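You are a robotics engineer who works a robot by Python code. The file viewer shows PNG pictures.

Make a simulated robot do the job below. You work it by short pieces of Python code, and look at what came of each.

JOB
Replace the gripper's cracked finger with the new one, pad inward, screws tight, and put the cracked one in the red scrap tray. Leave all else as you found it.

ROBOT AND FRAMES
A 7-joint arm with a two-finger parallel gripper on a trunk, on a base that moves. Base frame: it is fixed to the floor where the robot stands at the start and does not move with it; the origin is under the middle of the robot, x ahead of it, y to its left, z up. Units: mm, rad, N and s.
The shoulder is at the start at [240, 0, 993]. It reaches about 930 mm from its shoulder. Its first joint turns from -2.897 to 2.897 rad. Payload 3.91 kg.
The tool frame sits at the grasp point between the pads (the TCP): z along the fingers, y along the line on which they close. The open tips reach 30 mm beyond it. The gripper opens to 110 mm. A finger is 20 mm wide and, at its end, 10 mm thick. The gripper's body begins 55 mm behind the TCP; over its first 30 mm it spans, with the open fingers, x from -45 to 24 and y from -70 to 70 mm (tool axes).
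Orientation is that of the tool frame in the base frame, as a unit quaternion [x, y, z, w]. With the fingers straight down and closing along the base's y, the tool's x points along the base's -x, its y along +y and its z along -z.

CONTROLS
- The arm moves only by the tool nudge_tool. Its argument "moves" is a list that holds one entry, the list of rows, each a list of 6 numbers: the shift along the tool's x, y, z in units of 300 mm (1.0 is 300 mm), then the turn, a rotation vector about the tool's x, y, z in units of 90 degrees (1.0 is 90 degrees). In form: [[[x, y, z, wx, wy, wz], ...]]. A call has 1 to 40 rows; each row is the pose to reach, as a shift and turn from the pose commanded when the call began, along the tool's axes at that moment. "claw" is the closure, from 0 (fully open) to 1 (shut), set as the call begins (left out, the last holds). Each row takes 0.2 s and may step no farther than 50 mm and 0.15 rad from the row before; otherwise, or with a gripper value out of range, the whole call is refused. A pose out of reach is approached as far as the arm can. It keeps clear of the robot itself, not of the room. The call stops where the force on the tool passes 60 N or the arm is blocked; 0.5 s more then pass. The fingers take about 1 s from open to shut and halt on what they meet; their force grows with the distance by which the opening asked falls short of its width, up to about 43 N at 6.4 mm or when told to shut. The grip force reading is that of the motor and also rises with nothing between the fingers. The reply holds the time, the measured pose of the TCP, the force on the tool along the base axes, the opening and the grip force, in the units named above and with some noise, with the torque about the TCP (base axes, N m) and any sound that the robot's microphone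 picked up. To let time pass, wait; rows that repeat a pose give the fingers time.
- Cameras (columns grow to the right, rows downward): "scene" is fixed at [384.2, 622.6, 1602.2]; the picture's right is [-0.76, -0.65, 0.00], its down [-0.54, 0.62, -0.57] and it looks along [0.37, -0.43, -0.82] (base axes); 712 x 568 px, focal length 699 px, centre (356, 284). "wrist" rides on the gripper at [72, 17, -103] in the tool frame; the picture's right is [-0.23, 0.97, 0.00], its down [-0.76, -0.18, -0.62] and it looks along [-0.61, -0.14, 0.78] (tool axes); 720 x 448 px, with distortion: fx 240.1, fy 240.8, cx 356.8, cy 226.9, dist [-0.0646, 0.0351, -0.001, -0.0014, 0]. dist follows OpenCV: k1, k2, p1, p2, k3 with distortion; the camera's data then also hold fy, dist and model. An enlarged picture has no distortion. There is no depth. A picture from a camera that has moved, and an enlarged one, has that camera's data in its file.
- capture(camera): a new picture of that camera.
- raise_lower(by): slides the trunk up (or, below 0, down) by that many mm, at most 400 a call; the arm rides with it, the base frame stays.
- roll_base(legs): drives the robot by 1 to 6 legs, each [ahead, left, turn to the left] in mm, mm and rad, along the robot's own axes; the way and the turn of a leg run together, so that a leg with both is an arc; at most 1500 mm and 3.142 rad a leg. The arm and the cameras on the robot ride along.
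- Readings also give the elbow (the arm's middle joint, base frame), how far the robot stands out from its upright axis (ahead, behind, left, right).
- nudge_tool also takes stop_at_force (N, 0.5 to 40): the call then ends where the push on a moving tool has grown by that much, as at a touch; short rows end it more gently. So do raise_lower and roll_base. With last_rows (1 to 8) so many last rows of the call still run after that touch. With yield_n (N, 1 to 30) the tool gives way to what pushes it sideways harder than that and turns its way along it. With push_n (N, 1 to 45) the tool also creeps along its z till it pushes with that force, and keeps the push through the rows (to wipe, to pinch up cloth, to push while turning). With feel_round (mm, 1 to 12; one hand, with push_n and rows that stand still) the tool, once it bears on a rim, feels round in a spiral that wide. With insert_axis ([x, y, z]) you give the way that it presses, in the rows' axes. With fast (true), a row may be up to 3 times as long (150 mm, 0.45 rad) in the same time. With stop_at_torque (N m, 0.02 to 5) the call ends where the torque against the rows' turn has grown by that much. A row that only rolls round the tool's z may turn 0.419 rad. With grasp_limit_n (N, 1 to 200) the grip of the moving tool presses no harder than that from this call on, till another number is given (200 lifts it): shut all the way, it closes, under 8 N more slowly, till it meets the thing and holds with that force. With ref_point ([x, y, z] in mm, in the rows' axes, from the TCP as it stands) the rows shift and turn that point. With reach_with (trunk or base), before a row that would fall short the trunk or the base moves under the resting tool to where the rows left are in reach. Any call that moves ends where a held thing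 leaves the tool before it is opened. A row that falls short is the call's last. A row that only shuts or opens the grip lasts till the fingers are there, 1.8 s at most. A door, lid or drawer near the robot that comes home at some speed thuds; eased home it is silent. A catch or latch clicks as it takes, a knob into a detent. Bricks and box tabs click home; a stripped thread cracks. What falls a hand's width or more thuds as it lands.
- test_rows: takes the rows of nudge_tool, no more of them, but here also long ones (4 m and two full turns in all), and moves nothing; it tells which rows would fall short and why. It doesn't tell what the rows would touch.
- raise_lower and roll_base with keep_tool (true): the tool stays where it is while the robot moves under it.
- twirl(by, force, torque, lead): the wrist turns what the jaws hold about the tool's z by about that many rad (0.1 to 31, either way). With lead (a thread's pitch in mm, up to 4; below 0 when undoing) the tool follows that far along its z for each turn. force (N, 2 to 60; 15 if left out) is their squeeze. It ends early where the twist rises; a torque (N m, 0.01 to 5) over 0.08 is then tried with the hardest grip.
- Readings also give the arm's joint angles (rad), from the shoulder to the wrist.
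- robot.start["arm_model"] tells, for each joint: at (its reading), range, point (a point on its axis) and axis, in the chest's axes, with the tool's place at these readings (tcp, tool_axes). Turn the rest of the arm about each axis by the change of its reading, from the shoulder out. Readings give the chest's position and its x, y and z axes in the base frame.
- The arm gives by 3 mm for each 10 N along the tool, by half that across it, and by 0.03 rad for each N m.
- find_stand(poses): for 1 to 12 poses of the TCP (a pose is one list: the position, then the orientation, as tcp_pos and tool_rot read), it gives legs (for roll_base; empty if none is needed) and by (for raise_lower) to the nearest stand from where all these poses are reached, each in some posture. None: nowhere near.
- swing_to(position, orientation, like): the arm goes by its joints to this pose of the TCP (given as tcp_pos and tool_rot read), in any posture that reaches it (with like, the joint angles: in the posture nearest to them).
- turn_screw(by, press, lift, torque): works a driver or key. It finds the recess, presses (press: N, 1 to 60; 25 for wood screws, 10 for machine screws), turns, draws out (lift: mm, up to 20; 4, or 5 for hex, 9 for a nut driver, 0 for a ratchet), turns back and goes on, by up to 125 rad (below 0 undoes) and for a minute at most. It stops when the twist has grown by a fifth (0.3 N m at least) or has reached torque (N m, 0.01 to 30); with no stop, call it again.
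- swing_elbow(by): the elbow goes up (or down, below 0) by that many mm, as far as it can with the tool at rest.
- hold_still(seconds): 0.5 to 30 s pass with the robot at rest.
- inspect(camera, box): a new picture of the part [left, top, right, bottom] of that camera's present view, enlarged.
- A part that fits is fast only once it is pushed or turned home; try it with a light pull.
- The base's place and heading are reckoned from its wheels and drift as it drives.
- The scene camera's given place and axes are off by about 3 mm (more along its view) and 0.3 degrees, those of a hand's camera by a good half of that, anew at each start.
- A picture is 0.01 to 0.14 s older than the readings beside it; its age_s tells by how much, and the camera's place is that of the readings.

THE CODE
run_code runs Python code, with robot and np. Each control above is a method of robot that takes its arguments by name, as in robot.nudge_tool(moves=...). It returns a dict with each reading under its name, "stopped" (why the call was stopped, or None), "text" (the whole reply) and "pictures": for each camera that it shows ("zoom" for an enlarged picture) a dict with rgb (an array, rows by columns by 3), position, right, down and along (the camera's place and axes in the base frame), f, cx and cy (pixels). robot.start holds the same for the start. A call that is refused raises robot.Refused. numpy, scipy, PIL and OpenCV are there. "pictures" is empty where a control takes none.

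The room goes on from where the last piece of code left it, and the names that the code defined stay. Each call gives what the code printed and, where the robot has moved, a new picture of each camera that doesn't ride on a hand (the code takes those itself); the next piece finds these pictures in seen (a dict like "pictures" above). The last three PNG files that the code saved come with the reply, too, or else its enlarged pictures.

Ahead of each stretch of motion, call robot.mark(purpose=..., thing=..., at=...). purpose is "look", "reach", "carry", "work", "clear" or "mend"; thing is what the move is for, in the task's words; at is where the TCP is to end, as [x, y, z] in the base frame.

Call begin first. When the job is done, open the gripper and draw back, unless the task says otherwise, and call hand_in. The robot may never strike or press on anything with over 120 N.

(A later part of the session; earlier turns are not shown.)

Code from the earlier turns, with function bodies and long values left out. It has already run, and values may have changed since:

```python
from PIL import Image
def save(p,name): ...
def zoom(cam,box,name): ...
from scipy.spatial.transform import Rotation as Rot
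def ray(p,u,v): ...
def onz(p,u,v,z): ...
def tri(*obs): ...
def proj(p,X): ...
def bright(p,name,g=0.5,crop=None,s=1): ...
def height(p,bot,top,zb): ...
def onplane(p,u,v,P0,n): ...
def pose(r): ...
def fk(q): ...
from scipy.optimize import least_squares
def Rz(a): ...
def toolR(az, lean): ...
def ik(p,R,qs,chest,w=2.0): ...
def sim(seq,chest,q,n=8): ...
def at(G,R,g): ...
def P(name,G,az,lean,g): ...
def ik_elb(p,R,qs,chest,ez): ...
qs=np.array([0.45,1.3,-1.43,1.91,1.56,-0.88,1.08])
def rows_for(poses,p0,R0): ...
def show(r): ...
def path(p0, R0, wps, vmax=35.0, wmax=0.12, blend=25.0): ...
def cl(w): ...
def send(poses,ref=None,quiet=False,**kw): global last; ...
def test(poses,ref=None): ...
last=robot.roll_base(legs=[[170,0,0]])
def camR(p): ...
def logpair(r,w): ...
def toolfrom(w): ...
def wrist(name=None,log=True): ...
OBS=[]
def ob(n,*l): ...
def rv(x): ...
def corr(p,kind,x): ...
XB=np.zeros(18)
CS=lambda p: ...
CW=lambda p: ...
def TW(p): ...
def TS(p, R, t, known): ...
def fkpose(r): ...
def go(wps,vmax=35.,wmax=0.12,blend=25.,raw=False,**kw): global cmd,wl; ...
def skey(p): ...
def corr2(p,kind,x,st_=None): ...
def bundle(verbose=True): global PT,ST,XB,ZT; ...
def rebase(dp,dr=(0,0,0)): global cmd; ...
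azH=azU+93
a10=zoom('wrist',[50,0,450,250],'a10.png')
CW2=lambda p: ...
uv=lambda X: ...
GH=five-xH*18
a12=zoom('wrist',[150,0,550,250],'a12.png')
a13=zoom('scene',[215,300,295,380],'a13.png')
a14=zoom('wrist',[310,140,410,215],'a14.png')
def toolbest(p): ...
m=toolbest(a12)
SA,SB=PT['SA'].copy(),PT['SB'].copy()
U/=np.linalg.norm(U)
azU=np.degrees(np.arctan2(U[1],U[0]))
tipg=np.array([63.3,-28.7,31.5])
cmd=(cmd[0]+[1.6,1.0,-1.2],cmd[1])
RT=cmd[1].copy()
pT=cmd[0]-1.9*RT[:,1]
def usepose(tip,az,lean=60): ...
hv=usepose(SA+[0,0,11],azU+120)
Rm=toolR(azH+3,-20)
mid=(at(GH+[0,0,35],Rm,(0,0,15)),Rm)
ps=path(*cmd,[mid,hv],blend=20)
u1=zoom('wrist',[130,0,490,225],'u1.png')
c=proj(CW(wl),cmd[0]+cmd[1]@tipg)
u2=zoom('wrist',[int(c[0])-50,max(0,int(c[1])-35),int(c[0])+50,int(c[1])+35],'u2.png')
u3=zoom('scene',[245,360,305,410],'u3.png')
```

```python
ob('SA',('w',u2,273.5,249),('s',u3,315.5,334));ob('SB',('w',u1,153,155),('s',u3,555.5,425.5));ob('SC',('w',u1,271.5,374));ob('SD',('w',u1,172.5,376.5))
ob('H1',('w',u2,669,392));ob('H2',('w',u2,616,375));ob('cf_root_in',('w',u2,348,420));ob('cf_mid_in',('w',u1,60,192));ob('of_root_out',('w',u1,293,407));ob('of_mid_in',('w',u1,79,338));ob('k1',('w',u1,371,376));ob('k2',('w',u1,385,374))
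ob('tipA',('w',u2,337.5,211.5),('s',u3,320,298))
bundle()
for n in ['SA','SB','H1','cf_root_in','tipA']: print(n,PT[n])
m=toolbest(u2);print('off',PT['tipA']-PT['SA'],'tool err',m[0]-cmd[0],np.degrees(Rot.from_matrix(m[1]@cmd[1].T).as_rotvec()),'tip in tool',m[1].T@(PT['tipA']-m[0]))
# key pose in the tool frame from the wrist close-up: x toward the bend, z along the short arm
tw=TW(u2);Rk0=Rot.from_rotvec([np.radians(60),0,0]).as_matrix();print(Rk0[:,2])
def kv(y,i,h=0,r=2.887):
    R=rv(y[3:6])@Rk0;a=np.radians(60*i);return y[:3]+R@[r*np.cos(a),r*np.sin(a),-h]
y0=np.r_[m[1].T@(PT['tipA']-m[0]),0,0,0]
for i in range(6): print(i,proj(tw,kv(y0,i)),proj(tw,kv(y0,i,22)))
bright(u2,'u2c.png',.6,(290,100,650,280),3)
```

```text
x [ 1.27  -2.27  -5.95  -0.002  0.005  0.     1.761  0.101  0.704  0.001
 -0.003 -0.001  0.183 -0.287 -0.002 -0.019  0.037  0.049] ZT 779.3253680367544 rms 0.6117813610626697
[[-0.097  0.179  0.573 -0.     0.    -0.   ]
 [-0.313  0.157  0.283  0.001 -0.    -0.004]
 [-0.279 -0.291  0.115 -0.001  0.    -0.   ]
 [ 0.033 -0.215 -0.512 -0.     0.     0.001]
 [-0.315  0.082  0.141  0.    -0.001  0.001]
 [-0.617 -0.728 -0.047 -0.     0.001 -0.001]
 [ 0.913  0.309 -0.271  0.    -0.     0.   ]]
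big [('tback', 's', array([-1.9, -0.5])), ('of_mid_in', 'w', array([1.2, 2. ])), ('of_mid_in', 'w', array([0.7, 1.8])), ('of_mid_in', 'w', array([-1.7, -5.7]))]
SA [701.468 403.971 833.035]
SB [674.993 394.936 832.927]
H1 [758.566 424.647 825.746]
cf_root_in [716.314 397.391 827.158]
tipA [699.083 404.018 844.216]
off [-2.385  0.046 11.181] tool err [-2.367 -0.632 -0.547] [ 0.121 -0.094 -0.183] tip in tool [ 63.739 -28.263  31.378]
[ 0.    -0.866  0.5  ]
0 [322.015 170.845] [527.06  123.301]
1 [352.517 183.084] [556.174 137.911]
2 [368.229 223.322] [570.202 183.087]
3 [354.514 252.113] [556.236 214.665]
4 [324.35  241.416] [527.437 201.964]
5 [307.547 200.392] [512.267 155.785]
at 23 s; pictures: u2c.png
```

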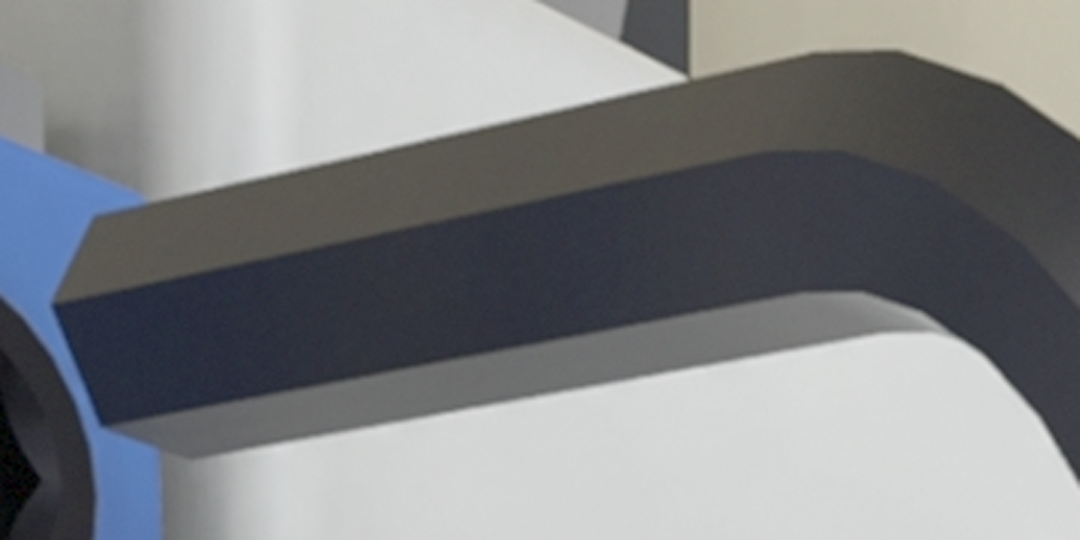

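```python
OBS[:]=[o for o in OBS if not(o[0]=='of_mid_in' and o[2] is u1)]
bundle(False);m=toolbest(u2)
SA,SB,SC,SD=[PT[k].copy() for k in('SA','SB','SC','SD')];U=(SA-SB+SC-SD);U[2]=0;U/=np.linalg.norm(U);V=np.cross([0,0,1],U);azU=np.degrees(np.arctan2(U[1],U[0]))
tipg=m[1].T@(PT['tipA']-m[0]);print(XB,SA,SB,azU,tipg,PT['tipA']-SA)
from scipy.ndimage import map_coordinates
from scipy.spatial import ConvexHull
def projN(p,X):
    d=X-p['position'];z=d@p['along'];return np.c_[p['cx']+p['f']*(d@p['right'])/z,p['cy']+p['f']*(d@p['down'])/z]
def headpts(S_):
    a=np.linspace(0,2*np.pi,72,endpoint=False);c=np.c_[np.cos(a),np.sin(a),0*a]
    return np.r_[S_+4.5*c,S_+5*c-[0,0,.5],S_+5*c-[0,0,5.8],S_+4.8*c-[0,0,6]]
def track(p,guess,heads,name=None):
    # tool pose from the outlines of the screw heads against the blue fingers
    tw=TW(p);img=p['rgb'].astype(float);t,R=guess[0].copy(),guess[1].copy();y=np.zeros(6)
    piv=np.mean(heads,0)
    def pr(X,y): 
        D=rv(y[3:]);return projN(tw,(X-(piv+D@(t-piv)+y[:3]))@(D@R))
    for rng in (16,8,4,3):
        Xs,Ns,Qs=[],[],[]
        for S_ in heads:
            X=headpts(S_);q=pr(X,y);h=ConvexHull(q).vertices;X,q=X[h],q[h]
            a=np.roll(q,-1,0)-q;b=q-np.roll(q,1,0);tg=a/np.linalg.norm(a,axis=1)[:,None]+b/np.linalg.norm(b,axis=1)[:,None];n=np.c_[tg[:,1],-tg[:,0]];n/=np.linalg.norm(n,axis=1)[:,None]
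            s=np.arange(-rng-2,rng+2.01,.25)
            for Xi,qi,ni in zip(X,q,n):
                L=qi+s[:,None]*ni
                if L.min()<1 or L[:,0].max()>img.shape[1]-2 or L[:,1].max()>img.shape[0]-2: continue
                B=map_coordinates(img[...,2],[L[:,1]-.5,L[:,0]-.5],order=1);Rr=map_coordinates(img[...,0],[L[:,1]-.5,L[:,0]-.5],order=1)
                g=B[8:]-B[:-8];j=np.argmax(g[4:-4])+8
                if g[j-4]>20 and B[j+8]-Rr[j+8]>45 and B[j-8]<85: Xs.append(Xi);Ns.append(ni);Qs.append(L[j])
        Xs,Ns,Qs=map(np.array,(Xs,Ns,Qs))
        s_=least_squares(lambda y:np.r_[((pr(Xs,y)-Qs)*Ns).sum(1)/2,y[:3]/4,y[3:]/.004],y,loss='soft_l1',f_scale=.7,x_scale=[1,1,1,.01,.01,.01]);y=s_.x
    D=rv(y[3:]);out=(piv+D@(t-piv)+y[:3],D@R)
    print('   track n',len(Xs),'rms px %.2f'%(2*np.sqrt(np.median(s_.fun[:-6]**2))),'dt',out[0]-t,'dr',np.degrees(y[3:]))
    if name:
        a=(255*(p['rgb']/255.)**.7).astype(np.uint8).copy()
        for q in pr(Xs,y): a[int(q[1]),int(q[0])]=(255,255,0)
        Image.fromarray(a).save(name)
    return out
mt=track(u1,cmd,[SA,SB,SC,SD]);print('tracked tip off',mt[0]+mt[1]@tipg-SA)
cmd=m
tg=usepose(SA+[0,0,1.8],azU+120)
robot.mark(purpose='work',thing='rear screw',at=[float(x) for x in tg[0]])
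go([tg],vmax=5)
u4=zoom('wrist',[160,40,400,215],'u4.png');mt=track(u4,cmd,[SA,SB,SC,SD],'u4.png');print('tip off',mt[0]+mt[1]@tipg-SA)
u5=zoom('wrist',[226,57,326,127],'u5.png');bright(u5,'u5.png',.6)
u6=zoom('scene',[245,360,305,410],'u6.png');bright(u6,'u6.png',.6)
```

```text
[ 1.307 -2.419 -5.893 -0.001  0.005 -0.     1.583  0.201  0.611  0.001
 -0.001 -0.     0.059 -0.081 -0.002 -0.024  0.04   0.051] [701.533 404.097 832.992] [675.043 395.082 832.884] 18.75456647027204 [ 63.729 -28.435  31.876] [-2.328  0.026 11.145]
   track n 296 rms px 0.50 dt [-2.39  -0.636 -0.534] dr [0.079 0.035 0.022]
tracked tip off [-2.514 -0.001 10.889]
stop: None | t 23.8 tcp [743.6, 352.9, 875.7] rot [0.305, 0.811, 0.468, 0.178] F [-0.9, -0.3, -0.8] M [-0.01, 0.01, 0.0] w 4.0 gf 43.3
   q [0.428, 1.194, -1.497, 2.464, 0.452, -1.395, 2.628] elbow [732.0, -108.0, 865.6] chest [313.4, -0.6, 995.3] base [175.3, -0.9, -0.003]
   extra {"joints allow a turn about the tool's z of": [1.222, -6.283]}
   rows 4 err cam [ 1.542 -0.825  0.141] tcp [2.976 0.884 0.344] fk [ 2.937 -0.029  0.087] rot err deg [-0.068 -0.032 -0.047] [-0.088 -0.169 -0.082]
   track n 283 rms px 0.50 dt [ 0.916  0.003 -0.12 ] dr [0.041 0.094 0.103]
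tip off [ 0.756 -0.038  1.783]
at 24 s; pictures: scene, u4.png, u5.png, u6.png
```

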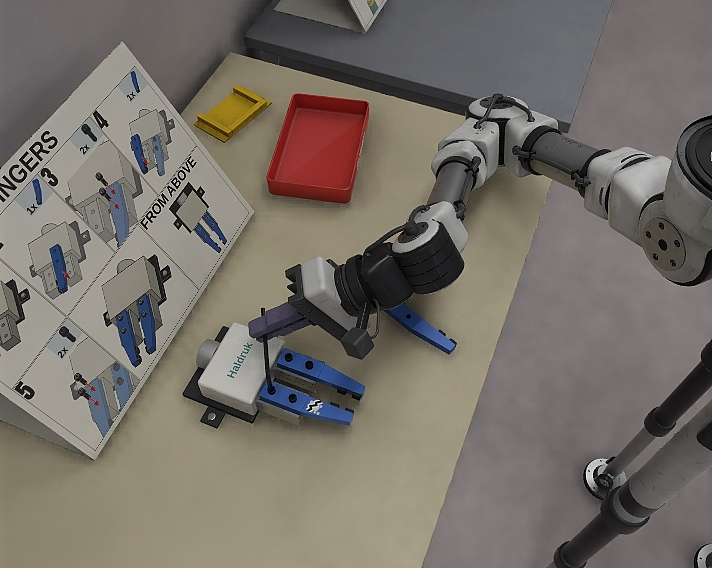

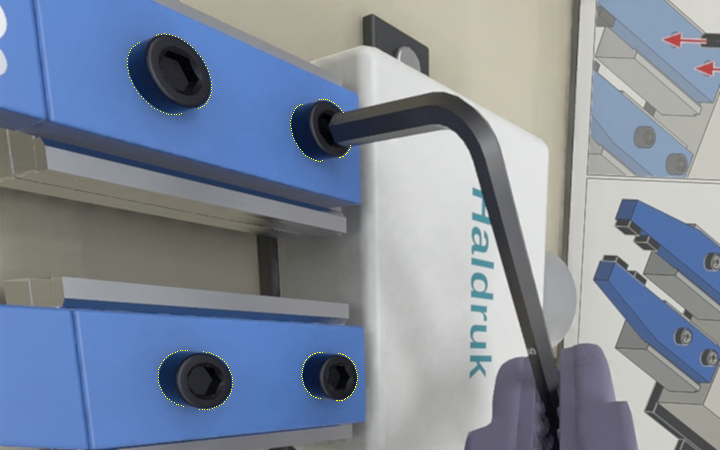

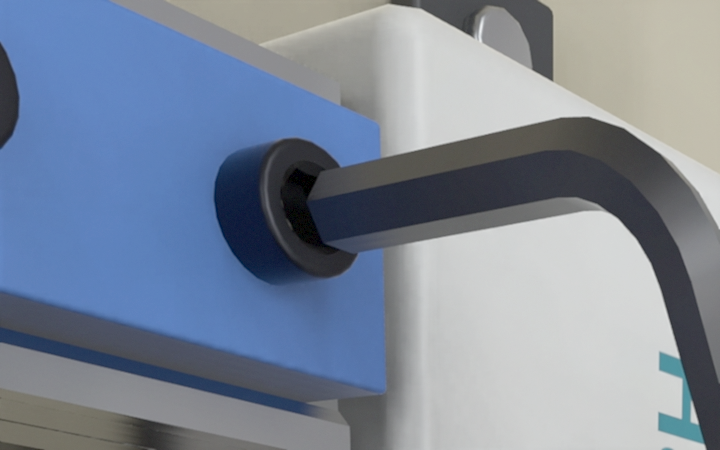

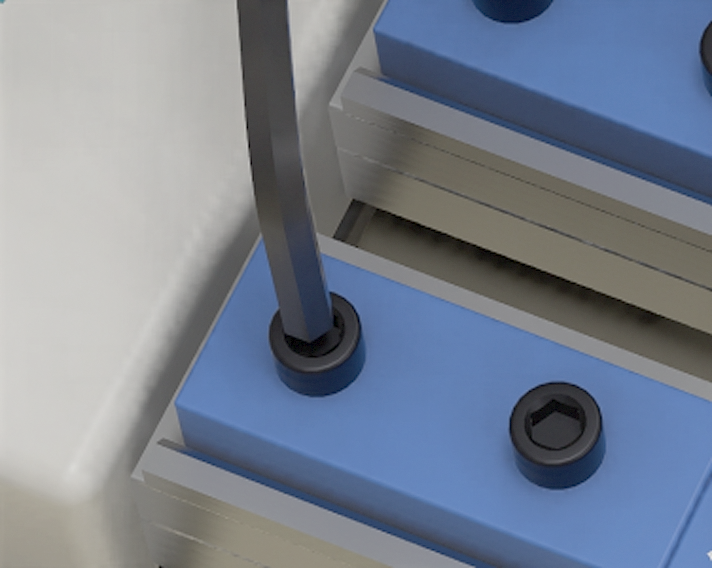

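```python
robot.mark(purpose='work',thing='rear screw',at=[float(x) for x in tg[0]])
last=robot.swing_elbow(by=90);show(last)
def look(heads=None,name='t.png',S_=None,box=[160,40,400,215]):
    global mt,ul
    ul=robot.inspect(camera='wrist',box=box)['pictures']['zoom']
    a=toolfrom(ul);b=pose(last)
    g=((a[0]+b[0])/2,Rot.from_matrix([a[1],b[1]]).mean().as_matrix())
    mt=track(ul,g,heads or [SA,SB,SC,SD],name)
    if S_ is not None: print('   tip off',mt[0]+mt[1]@tipg-S_,'az-azU',np.degrees(np.arctan2(mt[1][1,0],mt[1][0,0]))%360-azU)
    return mt
look(S_=SA)
```

```text
stop: None | t 24.7 tcp [743.4, 352.9, 875.3] rot [0.306, 0.81, 0.468, 0.177] F [-0.2, 0.2, 0.0] M [-0.02, -0.01, -0.02] w 4.0 gf 42.8
   q [0.435, 1.431, -1.581, 2.464, 0.489, -1.288, 2.847] elbow [750.5, -119.6, 944.1] chest [313.7, -1.4, 995.7] base [175.3, -0.9, -0.003]
   track n 283 rms px 0.52 dt [-1.472 -0.057 -0.396] dr [0.028 0.091 0.133]
   tip off [ 0.541 -0.019  1.353] az-azU 120.0099921173665
at 25 s; pictures: scene, t.png
```

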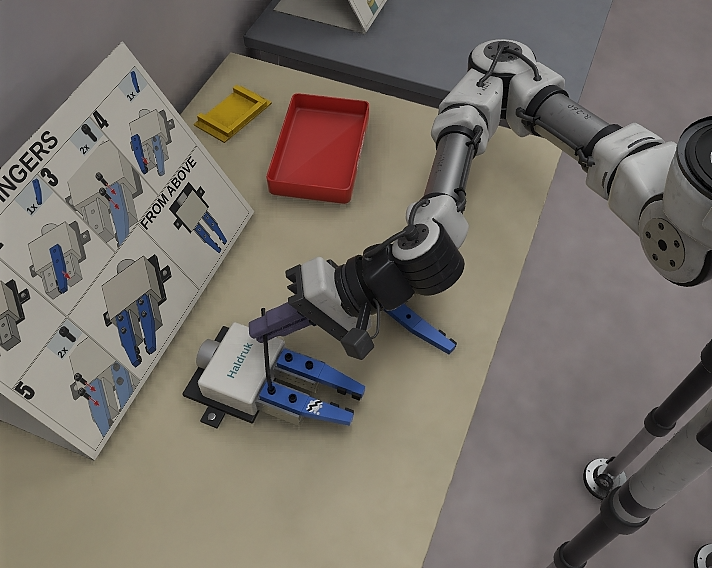

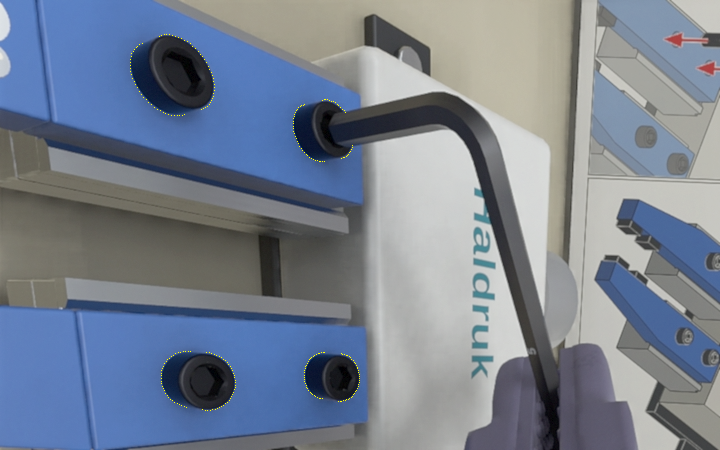

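```python
cmd=(mt[0]+[0.12,0,0],mt[1])
ps=[usepose(SA+[0,0,h],azU+120) for h in (0.6,-1.2,-3.0,-4.0)]
robot.mark(purpose='work',thing='rear screw',at=[float(x) for x in ps[-1][0]])
go(ps,raw=True)
look(S_=SA)
u5=zoom('wrist',[226,57,326,127],'u5.png');bright(u5,'u5.png',.6)
u6=zoom('scene',[245,360,305,410],'u6.png');bright(u6,'u6.png',.6)
```

```text
stop: None | t 25.8 tcp [743.5, 352.0, 869.5] rot [0.306, 0.81, 0.468, 0.177] F [-0.4, 0.0, -0.6] M [-0.03, 0.02, 0.0] w 4.0 gf 42.8
   q [0.438, 1.29, -1.555, 2.464, 0.452, -1.342, 2.728] elbow [742.8, -117.6, 898.0] chest [312.8, -1.3, 995.7] base [175.3, -0.9, -0.003]
   extra {"joints allow a turn about the tool's z of": [1.222, -6.283]}
   rows 4 err cam [0.073 0.378 0.367] tcp [ 2.876 -0.016 -0.056] fk [ 1.436 -0.674 -0.177] rot err deg [ 0.063  0.023 -0.019] [ 0.021 -0.043 -0.156]
   track n 282 rms px 0.52 dt [-1.226 -0.095  0.076] dr [0.045 0.106 0.196]
   tip off [ 0.083  0.073 -3.624] az-azU 120.10822745166843
at 26 s; pictures: scene, t.png, u5.png, u6.png
```

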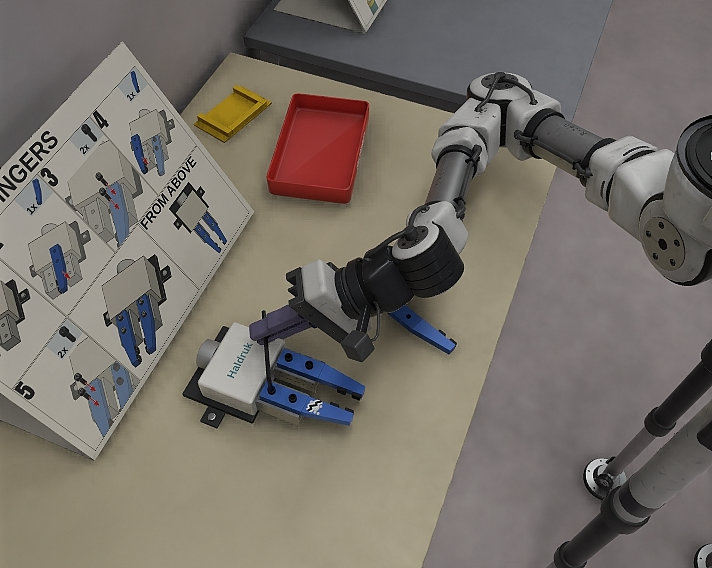

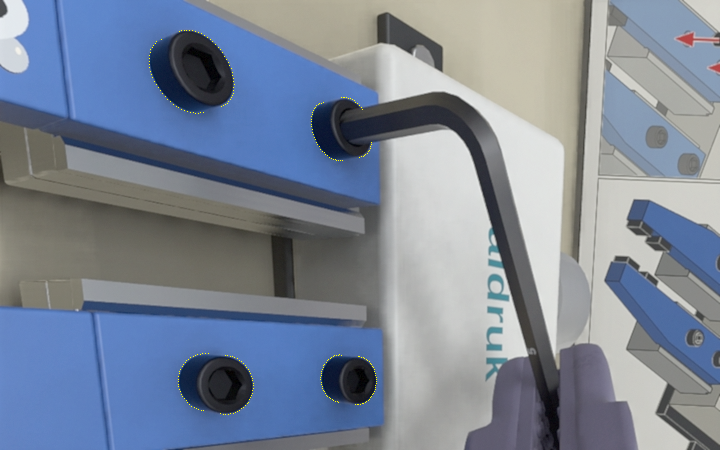

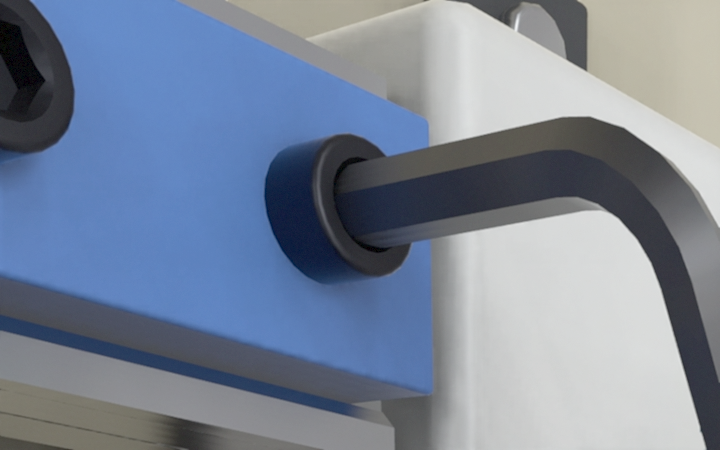

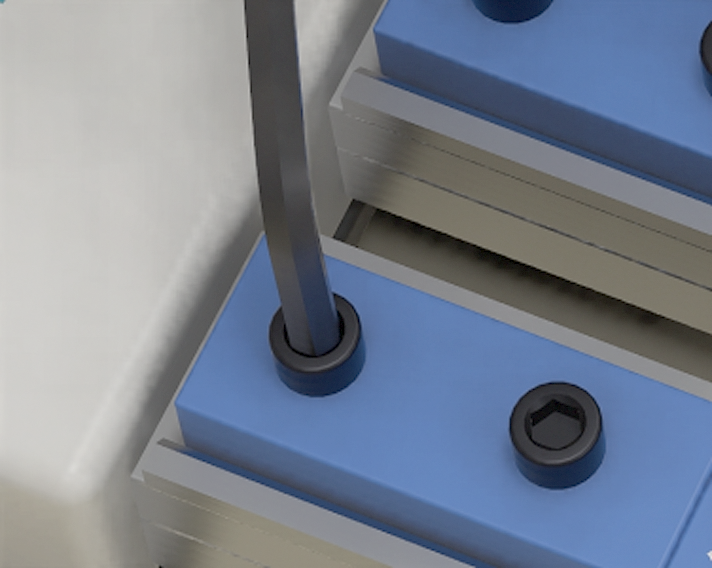

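```python
def torque(S_):
    F=np.array(last['force'])-[0,0,-0.2];M=np.array(last['moment']);p=np.array(last['tcp_pos'])
    T=M+np.cross((p-S_)/1000,F);print('   torque about screw',T,'F',F);return T
ps=[usepose(SA+[0,0,h],azU+120+a) for h,a in ((-5.0,2),(-5.4,6),(-5.4,10))]
robot.mark(purpose='work',thing='rear screw',at=[float(x) for x in ps[-1][0]])
go(ps,raw=True);torque(SA)
look(S_=SA)
u5=zoom('wrist',[226,57,326,127],'u5.png');bright(u5,'u5.png',.6)
```

```text
stop: None | t 26.9 tcp [750.4, 360.5, 871.0] rot [0.234, 0.833, 0.483, 0.136] F [-0.4, 1.1, 3.0] M [0.17, 0.15, -0.07] w 4.2 gf 43.1
   q [0.508, 1.243, -1.529, 2.412, 0.576, -1.138, 2.494] elbow [728.3, -136.4, 882.6] chest [312.6, -1.3, 996.2] base [175.3, -0.8, -0.001]
   extra {"joints allow a turn about the tool's z of": [1.396, -6.283]}
   rows 3 err cam [-0.016  0.19   0.71 ] tcp [1.326 0.905 2.844] fk [ 1.727 -0.719  1.032] rot err deg [ 0.134  0.032 -0.11 ] [ 0.173 -0.141 -0.154]
   torque about screw [-0.011 -0.022 -0.034] F [-0.4  1.1  3.2]
   track n 268 rms px 0.73 dt [-0.465 -0.617 -0.525] dr [-0.012  0.053  0.096]
   tip off [ 0.219  0.061 -4.038] az-azU 129.9638083360521
at 27 s; pictures: scene, t.png, u5.png
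```

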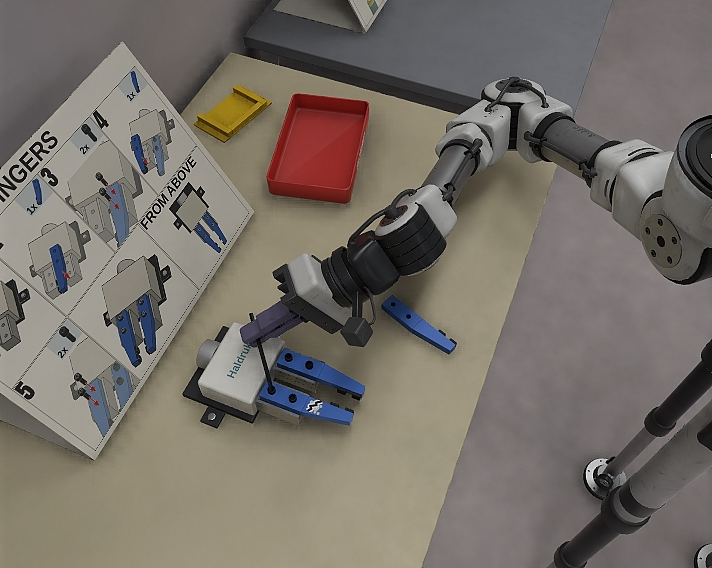

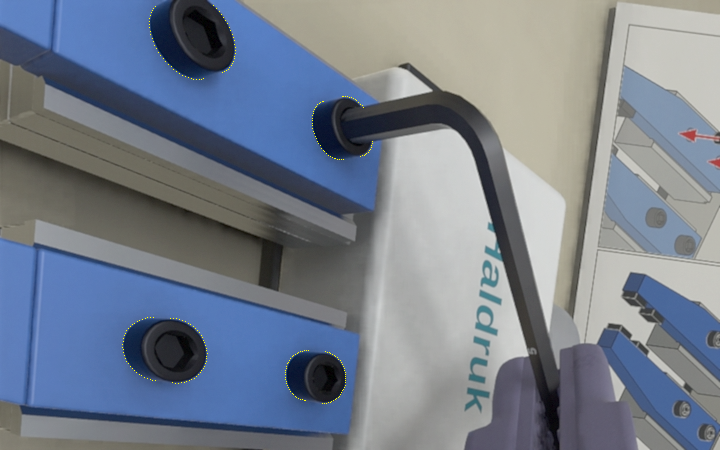

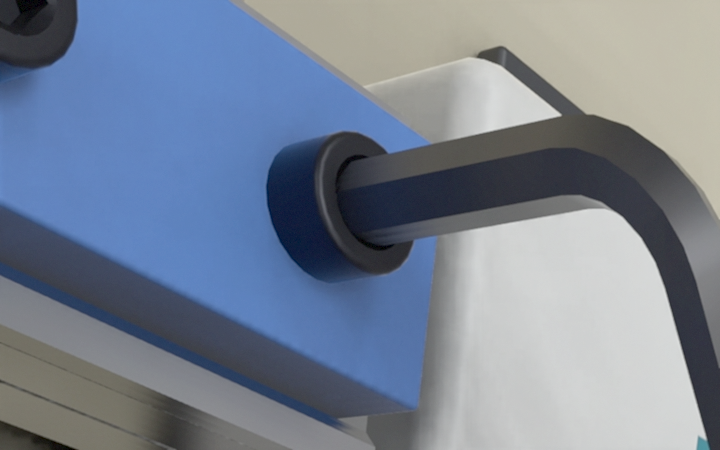

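```python
aa=10
for a in (16,22,29):
    ps=[usepose(SA+[0,0,-5.3],azU+120+x) for x in ((aa+a)/2,a)];aa=a
    robot.mark(purpose='work',thing='rear screw',at=[float(x) for x in ps[-1][0]])
    go(ps,raw=True);T=torque(SA)
    if last['stopped'] or last['elbow'][2]<862 or abs(T[2])>0.7: break
look(S_=SA)
u5=zoom('wrist',[226,57,326,127],'u5.png');bright(u5,'u5.png',.6)
```

```text
stop: None | t 27.8 tcp [755.7, 365.3, 870.6] rot [0.187, 0.845, 0.489, 0.11] F [-1.2, -0.1, 3.0] M [0.13, 0.16, 0.04] w 4.2 gf 43.0
   q [0.532, 1.267, -1.527, 2.367, 0.689, -1.005, 2.37] elbow [727.2, -145.2, 891.6] chest [312.6, -1.4, 996.2] base [175.3, -0.9, -0.003]
   extra {"joints allow a turn about the tool's z of": [1.396, -6.283]}
   rows 2 err cam [1.381 0.631 0.7  ] tcp [2.235 0.492 2.344] fk [1.122 0.077 0.755] rot err deg [-0.033 -0.074  0.165] [ 0.066 -0.222  0.189]
   torque about screw [ 0.01  -0.058 -0.012] F [-1.2 -0.1  3.2]
stop: None | t 28.5 tcp [758.4, 371.1, 869.6] rot [0.145, 0.854, 0.493, 0.083] F [-1.8, 1.1, 2.6] M [0.14, 0.17, -0.06] w 3.7 gf 43.3
   q [0.546, 1.314, -1.532, 2.316, 0.819, -0.874, 2.251] elbow [727.7, -150.8, 907.4] chest [312.7, -1.3, 995.6] base [175.3, -0.9, -0.003]
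   extra {"joints allow a turn about the tool's z of": [1.396, -6.283]}
   rows 2 err cam [0.924 0.688 1.771] tcp [1.113 0.648 1.344] fk [1.41  0.214 1.466] rot err deg [0.04  0.097 0.123] [0.006 0.071 0.013]
   torque about screw [ 0.007 -0.055 -0.057] F [-1.8  1.1  2.8]
stop: None | t 29.1 tcp [762.8, 377.6, 869.2] rot [0.096, 0.862, 0.496, 0.054] F [-1.8, 1.5, 2.4] M [0.12, 0.17, -0.07] w 4.1 gf 42.7
   q [0.546, 1.368, -1.543, 2.251, 0.993, -0.749, 2.08] elbow [733.1, -153.6, 923.2] chest [312.6, -1.2, 995.6] base [175.3, -0.9, -0.001]
   extra {"joints allow a turn about the tool's z of": [1.571, -6.283]}
   rows 2 err cam [ 1.756  0.112 -0.291] tcp [1.828 0.103 0.944] fk [1.302 0.042 1.148] rot err deg [-0.225  0.156 -0.319] [-0.15   0.158 -0.394]
   torque about screw [-0.003 -0.054 -0.026] F [-1.8  1.5  2.6]
   track n 225 rms px 0.74 dt [-1.54  -0.188  0.94 ] dr [-0.163  0.153  0.101]
   tip off [ 0.152 -0.064 -3.875] az-azU 148.74353490223336
at 29 s; pictures: scene, t.png, u5.png
```

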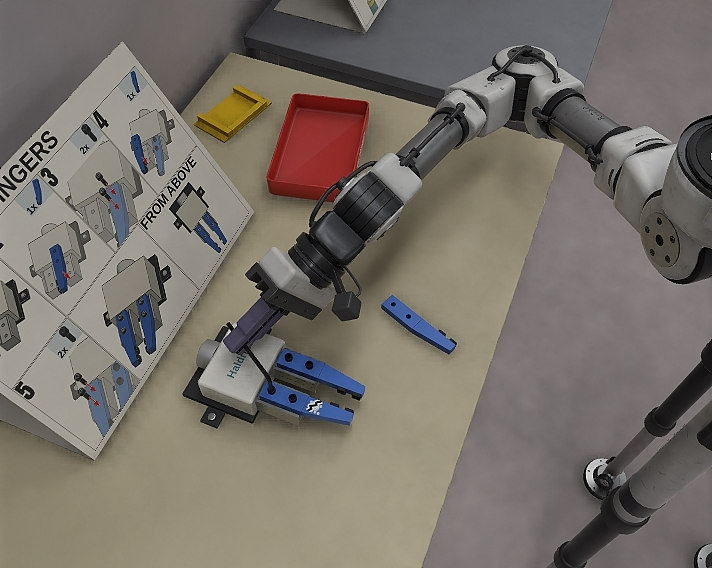

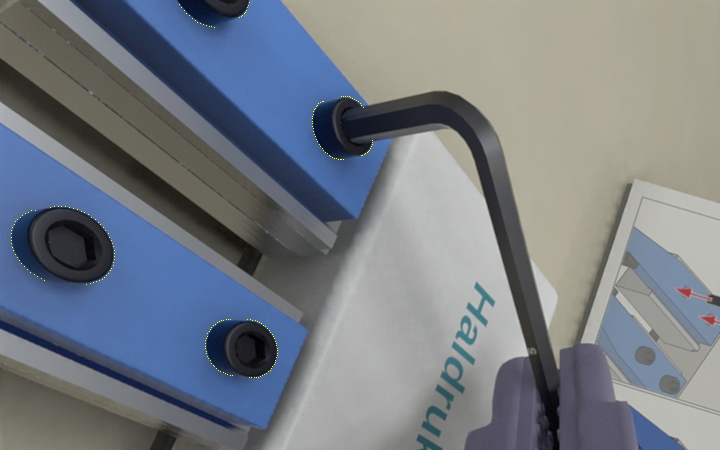

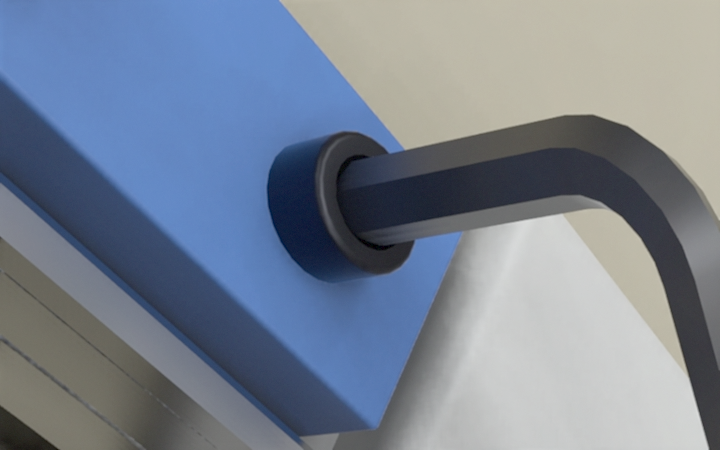

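```python
ps=[usepose(SA+[0,0,h],azU+120+a) for h,a in ((-5.2,33),(-5.1,39),(-5,44),(-4.5,46),(-2,45.5),(2,45.5),(7,46))]
robot.mark(purpose='work',thing='rear screw',at=[float(x) for x in ps[-1][0]])
go(ps,raw=True);torque(SA)
assert not last['stopped'] and np.linalg.norm(last['force'])<3
tg=usepose(SB+[0,0,2.2],azU+180)
robot.mark(purpose='carry',thing='hex key',at=[float(x) for x in tg[0]])
go([usepose(SB+[0,0,7],azU+180),tg],vmax=14,wmax=0.1,blend=4)
look(S_=SB,box=[100,0,460,225])
u5=zoom('wrist',[226,57,326,127],'u5.png');bright(u5,'u5.png',.6)
u6=zoom('scene',[255,370,315,418],'u6.png');bright(u6,'u6.png',.6)
```

```text
stop: None | t 30.9 tcp [769.5, 397.0, 881.3] rot [-0.035, 0.866, 0.499, -0.016] F [0.3, 0.1, -0.3] M [-0.01, -0.03, 0.0] w 4.2 gf 43.3
   q [0.496, 1.487, -1.552, 2.065, 1.632, -0.586, 1.419] elbow [747.2, -140.1, 966.2] chest [313.5, 0.1, 994.8] base [175.3, -0.9, -0.003]
   extra {"joints allow a turn about the tool's z of": [2.443, -4.363]}
   rows 7 err cam [ 2.499 -0.909  0.495] tcp [3.348 0.962 0.744] fk [ 2.724  0.964 -0.082] rot err deg [-0.136 -0.354 -0.051] [-0.08  -0.421 -0.364]
   torque about screw [-0.014 -0.009  0.009] F [ 0.3  0.1 -0.1]
stop: None | t 32.3 tcp [742.6, 404.1, 875.4] rot [-0.143, 0.856, 0.491, -0.08] F [1.0, -0.3, -0.4] M [0.02, 0.0, 0.02] w 4.2 gf 42.3
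   q [0.438, 1.377, -1.489, 1.984, 1.892, -0.768, 1.026] elbow [753.3, -119.4, 929.6] chest [313.2, -0.7, 996.6] base [175.3, -0.9, -0.003]
   extra {"joints allow a turn about the tool's z of": [2.618, -4.014]}
   rows 5 err cam [ 2.501 -0.292  0.991] tcp [ 2.907  1.205 -0.248] fk [2.136 0.871 0.029] rot err deg [-0.288 -0.254  0.194] [-0.273 -0.303  0.099]
   track n 273 rms px 0.48 dt [-1.59  -0.334 -0.387] dr [-0.304  0.01   0.113]
   tip off [ 1.342 -0.586  1.965] az-azU 180.26109992430207
at 32 s; pictures: scene, t.png, u5.png, u6.png
```

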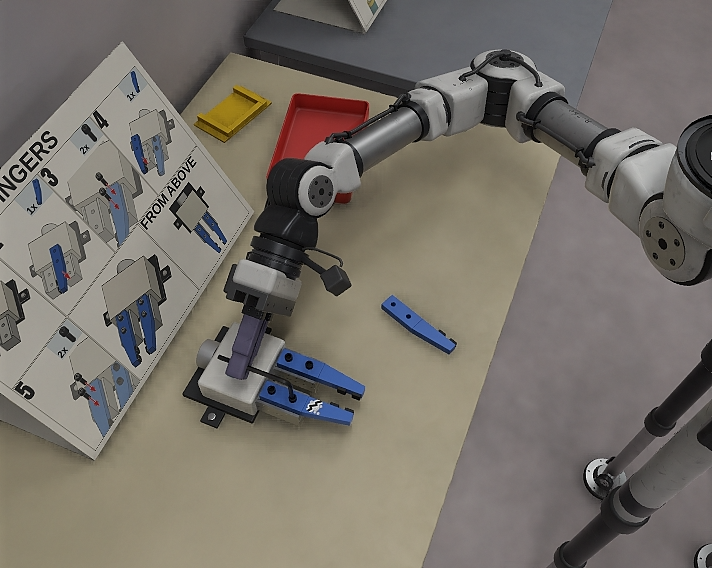

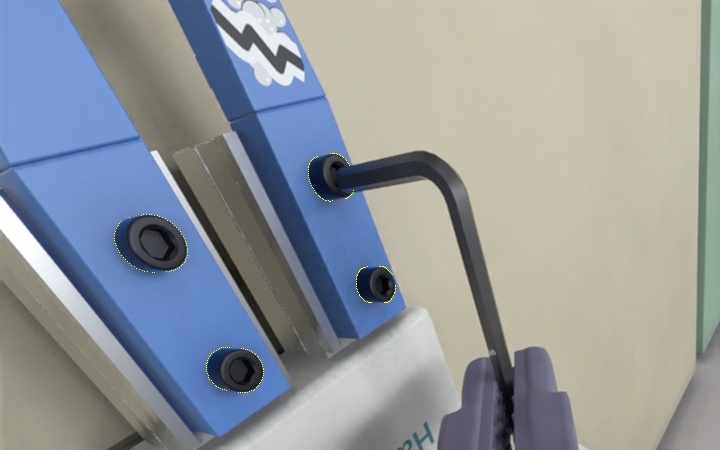

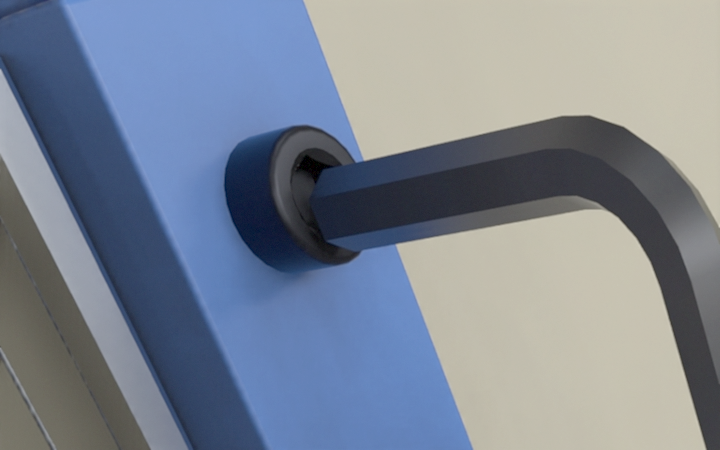

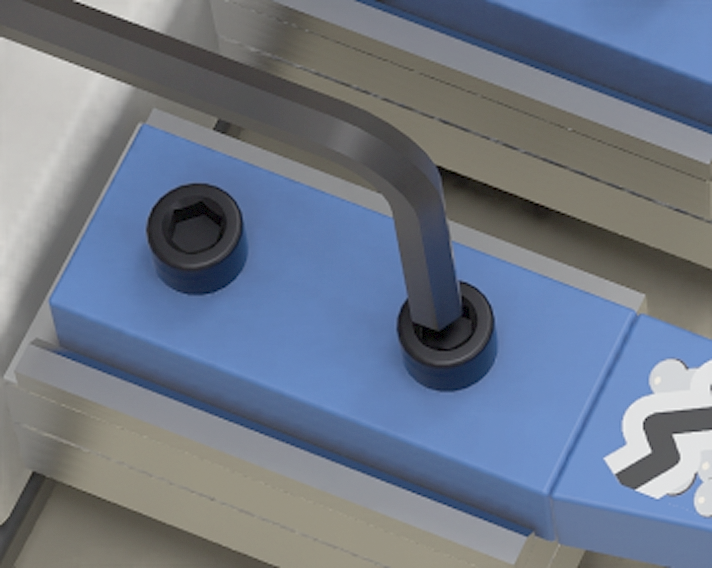

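```python
def WW(p,m):
    q=TW(p);q['position']=m[0]+m[1]@q['position']
    for k in('right','down','along'): q[k]=m[1]@q[k]
    return q
X,e=tri((WW(u5,mt),340.5,209.5),(CS(u6),436,306));print(X-SB,e,proj(CS(u6),SB),proj(CS(u6),mt[0]+mt[1]@tipg+[0,0,.3]))
tipg=tipg+mt[1].T@[0,0,.3]
cmd=mt
ps=[usepose(SB+[0,0,h],azU+180) for h in (1.8,1.0,-1.0,-3.0,-4.4)]
robot.mark(purpose='work',thing='front screw',at=[float(x) for x in ps[-1][0]])
go(ps,raw=True);torque(SB)
look(S_=SB,box=[100,0,460,225])
u5=zoom('wrist',[226,57,326,127],'u5.png');bright(u5,'u5.png',.6)
```

```text
[ 1.262 -0.237  1.959] [0.136621437136272, 0.1366214371364323] [446.132 323.979] [438.91  302.221]
stop: None | t 33.6 tcp [741.6, 403.5, 870.8] rot [-0.138, 0.855, 0.494, -0.08] F [1.6, 0.6, 0.0] M [0.01, 0.0, -0.01] w 4.2 gf 43.2
   q [0.445, 1.365, -1.501, 1.993, 1.876, -0.752, 1.033] elbow [746.5, -118.5, 924.5] chest [313.2, -0.7, 996.6] base [175.3, -0.9, -0.003]
   extra {"joints allow a turn about the tool's z of": [2.618, -4.014]}
   rows 5 err cam [-0.487 -1.202  0.51 ] tcp [1.909 0.602 2.052] fk [0.678 0.624 1.561] rot err deg [ 0.047  0.099 -0.334] [ 0.031  0.038 -0.402]
   torque about screw [-0.011  0.047  0.016] F [1.6 0.6 0.2]
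   track n 272 rms px 0.46 dt [-0.837  0.05  -0.103] dr [-0.205  0.012  0.078]
   tip off [-0.221 -0.039 -3.109] az-azU 179.7092522318943
at 34 s; pictures: scene, t.png, u5.png
```

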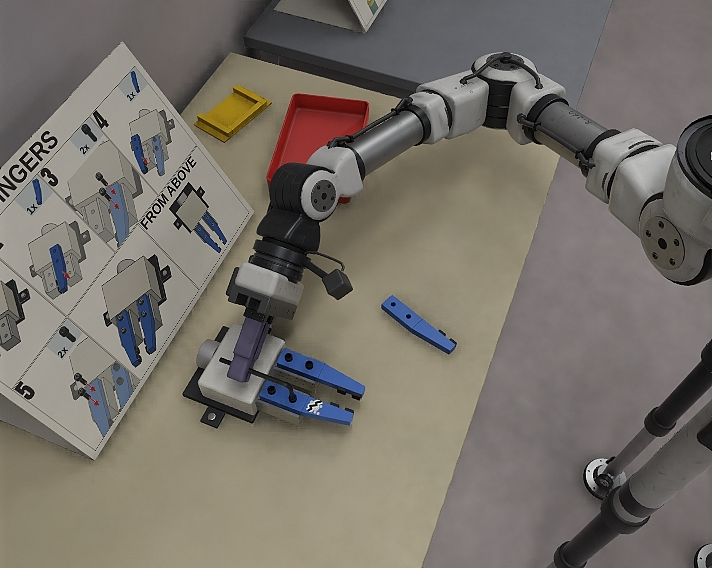

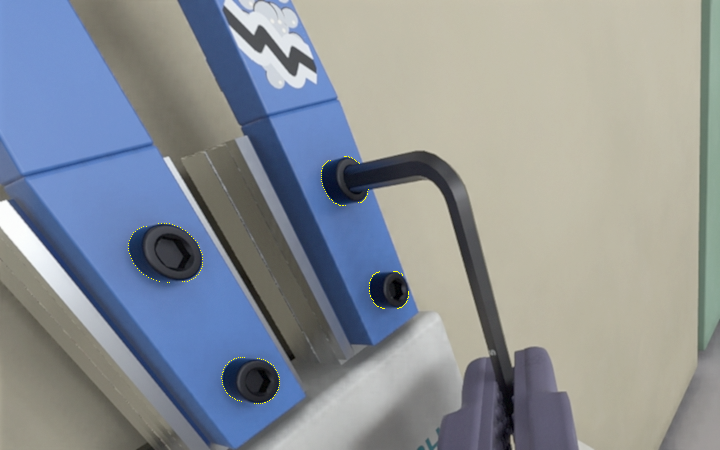

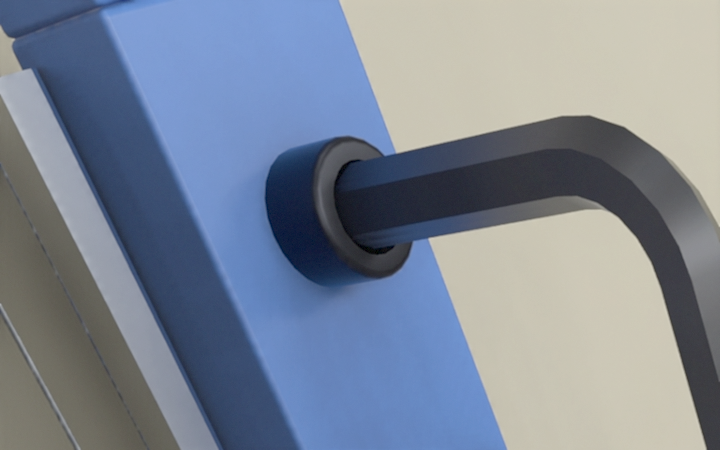

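```python
rebase([-0.3,0,0])
robot.mark(purpose='work',thing='front screw',at=[float(x) for x in usepose(SB+[0,0,-5],azU+210)[0]])
for a in (4,6.5,9):
    go([usepose(SB+[0,0,-5.2],azU+180+a)],raw=True);T=torque(SB)
    if last['stopped'] or abs(T[2])>0.8: break
look(S_=SB,box=[100,0,460,225])
u5=zoom('wrist',[226,57,326,127],'u5.png');bright(u5,'u5.png',.6)
```

```text
stop: None | t 34.2 tcp [739.5, 408.5, 869.4] rot [-0.165, 0.847, 0.495, -0.1] F [1.3, -0.9, 3.5] M [-0.02, 0.17, 0.04] w 4.2 gf 42.8
   q [0.414, 1.33, -1.473, 1.939, 1.943, -0.822, 0.929] elbow [744.2, -106.7, 912.8] chest [313.0, -1.0, 996.6] base [175.3, -0.9, -0.003]
   extra {"joints allow a turn about the tool's z of": [2.618, -4.014]}
   rows 1 err cam [-0.113 -0.95  -0.213] tcp [0.511 1.111 1.452] fk [1.494 0.275 1.755] rot err deg [ 0.345  0.536 -0.282] [ 0.49   0.578 -0.507]
   torque about screw [ 0.063 -0.021 -0.035] F [ 1.3 -0.9  3.7]
stop: None | t 34.7 tcp [739.3, 411.0, 868.3] rot [-0.186, 0.843, 0.493, -0.112] F [2.3, 0.0, 2.7] M [-0.01, 0.07, 0.01] w 4.2 gf 43.3
   q [0.393, 1.314, -1.456, 1.908, 1.977, -0.867, 0.871] elbow [748.2, -103.6, 911.2] chest [313.2, -0.7, 996.6] base [175.3, -0.9, -0.003]
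   extra {"joints allow a turn about the tool's z of": [2.618, -3.84]}
   rows 1 err cam [-0.259  0.906  0.911] tcp [0.909 0.834 0.352] fk [1.163 0.301 1.259] rot err deg [ 0.384  0.534 -0.25 ] [ 0.509  0.583 -0.189]
   torque about screw [ 0.036 -0.035 -0.027] F [2.3 0.  2.9]
stop: None | t 35.3 tcp [738.4, 412.7, 870.3] rot [-0.203, 0.84, 0.489, -0.119] F [2.2, -0.4, 3.5] M [0.0, 0.09, -0.01] w 4.2 gf 42.6
   q [0.372, 1.306, -1.442, 1.88, 2.002, -0.906, 0.824] elbow [752.8, -92.9, 907.3] chest [313.0, -0.9, 996.6] base [175.3, -0.9, -0.003]
   extra {"joints allow a turn about the tool's z of": [2.793, -3.84]}
   rows 1 err cam [ 0.005 -0.423 -0.643] tcp [ 0.727 -0.215  2.352] fk [ 1.045 -0.05   1.561] rot err deg [ 0.314  0.261 -0.405] [ 0.345  0.269 -0.537]
   torque about screw [ 0.08  -0.062 -0.074] F [ 2.2 -0.4  3.7]
   track n 264 rms px 0.49 dt [-0.089 -0.043  0.716] dr [-0.217 -0.032  0.15 ]
   tip off [ 0.015  0.069 -3.41 ] az-azU 188.67904857750526
at 35 s; pictures: scene, t.png, u5.png
```

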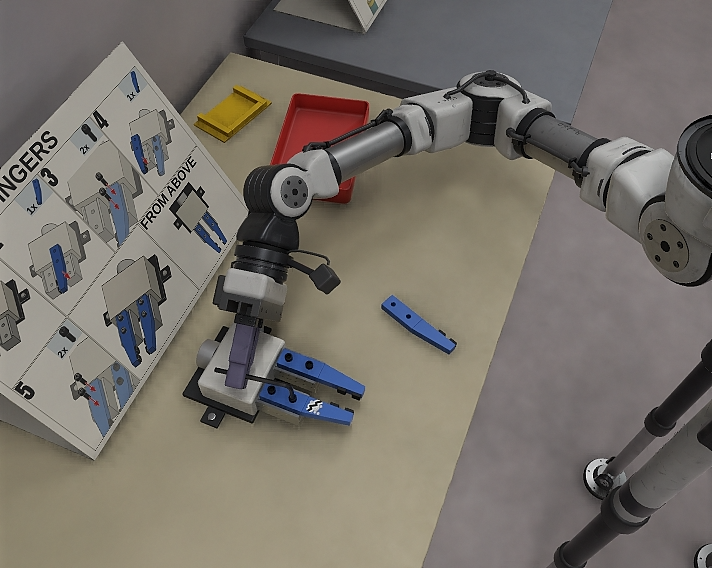

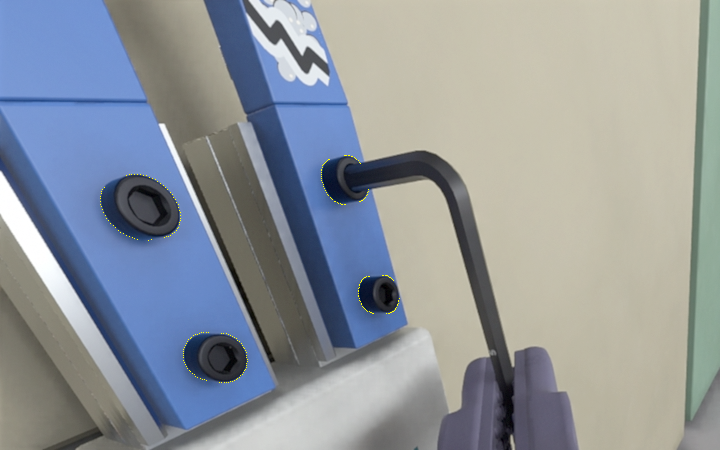

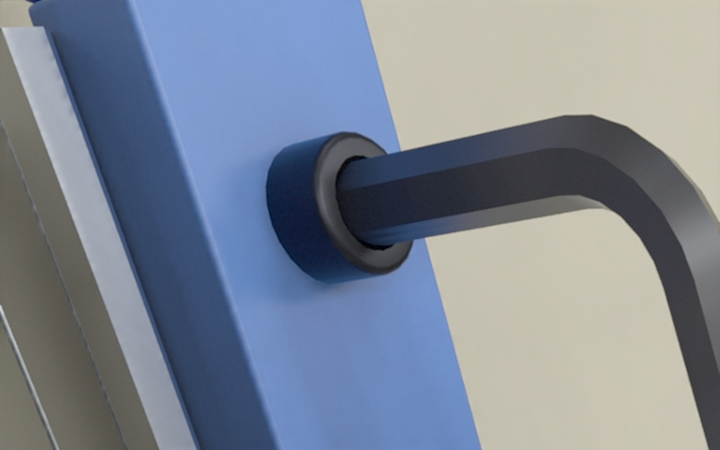

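```python
ps=[usepose(SB+[0,0,h],azU+180+a) for h,a in ((-5.1,13),(-5.0,19),(-5,25),(-4.8,29))]
robot.mark(purpose='work',thing='front screw',at=[float(x) for x in ps[-1][0]])
go(ps,raw=True);T=torque(SB)
assert not last['stopped'] and abs(T[2])<0.12 and last['elbow'][2]>865
GH=SA+U*62+V*(-87);GH[2]=825.8+2.5
RP=toolR(azH,-30);keyg=np.array([0,0,15.0])
hvP=(at(GH+[0,0,6],RP,keyg),RP)
out=[usepose(SB+[0,0,h],azU+180+a) for h,a in ((-3,28.5),(1,28.5),(7,28))]
R1=toolR(azH+6,-24);ps=out+path(*out[-1],[(at(GH+[0,0,34],R1,keyg),R1),hvP],blend=20)
print(np.round([np.r_[uv(p+R@tipg),uv(p+R@[0,0,30])] for p,R in ps]))
test(ps,cmd)
```

```text
stop: None | t 36.4 tcp [728.6, 433.1, 870.3] rot [-0.347, 0.791, 0.461, -0.202] F [-0.7, -1.6, 0.9] M [-0.14, 0.06, 0.05] w 4.0 gf 42.9
   q [0.178, 1.288, -1.356, 1.623, 2.196, -1.225, 0.492] elbow [762.9, -29.8, 903.0] chest [313.9, -0.5, 994.7] base [175.3, -0.9, -0.003]
   extra {"joints allow a turn about the tool's z of": [2.967, -3.665]}
   rows 4 err cam [1.152 0.631 1.645] tcp [ 0.804 -0.16   1.952] fk [2.112 0.275 1.273] rot err deg [ 0.265  0.229 -0.313] [ 0.325  0.324 -0.394]
   torque about screw [-0.038 -0.025 -0.009] F [-0.7 -1.6  1.1]
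[[-28.  -0. 830.  22.  41. 855.]
 [-28.  -0. 834.  22.  41. 859.]
 [-28.  -0. 840.  22.  41. 865.]
 [-28.  -1. 841.  23.  39. 865.]
 [-29.  -3. 844.  25.  35. 864.]
 [-30.  -6. 847.  28.  29. 862.]
 [-30.  -9. 851.  31.  23. 860.]
 [-30. -11. 854.  34.  16. 859.]
 [-30. -12. 857.  36.  10. 857.]
 [-29. -14. 860.  39.   3. 856.]
 [-27. -15. 862.  41.  -4. 855.]
 [-26. -15. 864.  43. -11. 853.]
 [-23. -16. 866.  45. -18. 852.]
 [-20. -17. 867.  47. -25. 851.]
 [-17. -17. 868.  48. -33. 850.]
 [-14. -18. 868.  50. -40. 849.]
 [ -9. -19. 868.  51. -47. 849.]
 [ -5. -20. 867.  52. -54. 848.]
 [ -0. -21. 866.  53. -62. 848.]
 [  5. -22. 865.  54. -69. 848.]
 [ 10. -24. 863.  55. -76. 848.]
 [ 16. -27. 861.  56. -83. 848.]
 [ 21. -28. 853.  56. -88. 842.]
 [ 24. -26. 841.  55. -88. 829.]
 [ 26. -25. 834.  55. -87. 821.]]
every row is in reach
at 36 s; pictures: scene
```

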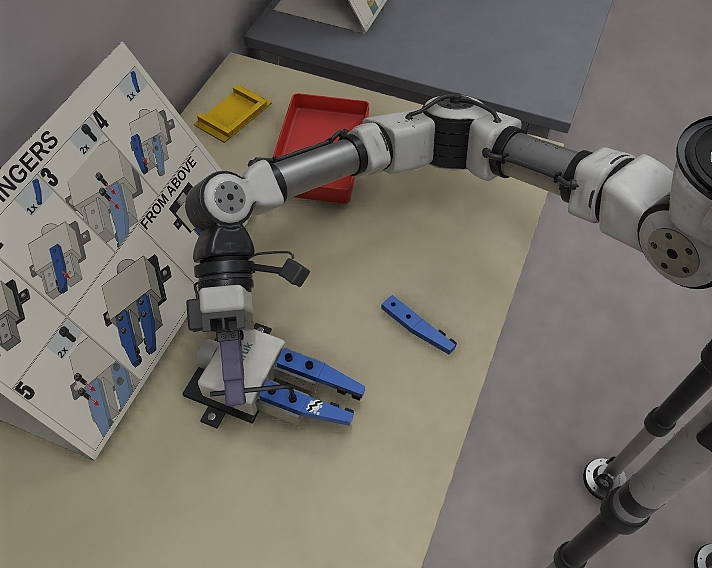

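```python
hvP=(at(GH+[0,0,1.5],RP,keyg),RP)
ps=out+path(*out[-1],[(at(GH+[0,0,34],R1,keyg),R1),hvP],blend=20)
robot.mark(purpose='carry',thing='hex key',at=[float(x) for x in hvP[0]])
go(ps,raw=True)
look(box=[130,0,430,190]);print('key centre',uv(mt[0]+mt[1]@keyg),'tip',uv(mt[0]+mt[1]@tipg))
u6=zoom('scene',[255,370,315,418],'u6.png');bright(u6,'u6.png',.6)
```

```text
stop: None | t 41.8 tcp [796.3, 345.6, 843.1] rot [0.543, 0.799, -0.212, -0.146] F [0.6, -0.2, 0.0] M [-0.03, 0.01, 0.0] w 3.7 gf 43.2
   q [-0.044, 1.82, -1.838, 1.316, 2.297, -1.705, 2.482] elbow [763.2, 49.2, 1077.7] chest [312.0, -0.7, 996.1] base [175.3, -0.9, -0.003]
   extra {"joints allow a turn about the tool's z of": [0.873, -5.585]}
   rows 25 err cam [ 0.114  0.726 -0.573] tcp [1.12  1.173 0.31 ] fk [-0.629  0.925 -0.885] rot err deg [ 0.119  0.057 -0.271] [ 0.223 -0.084 -0.178]
   track n 306 rms px 0.25 dt [-0.528  0.711 -0.848] dr [ 0.058 -0.056  0.017]
key centre [ 62.648 -85.386 828.801] tip [ 26.846 -23.313 828.53 ]
at 42 s; pictures: scene, t.png, u6.png
```

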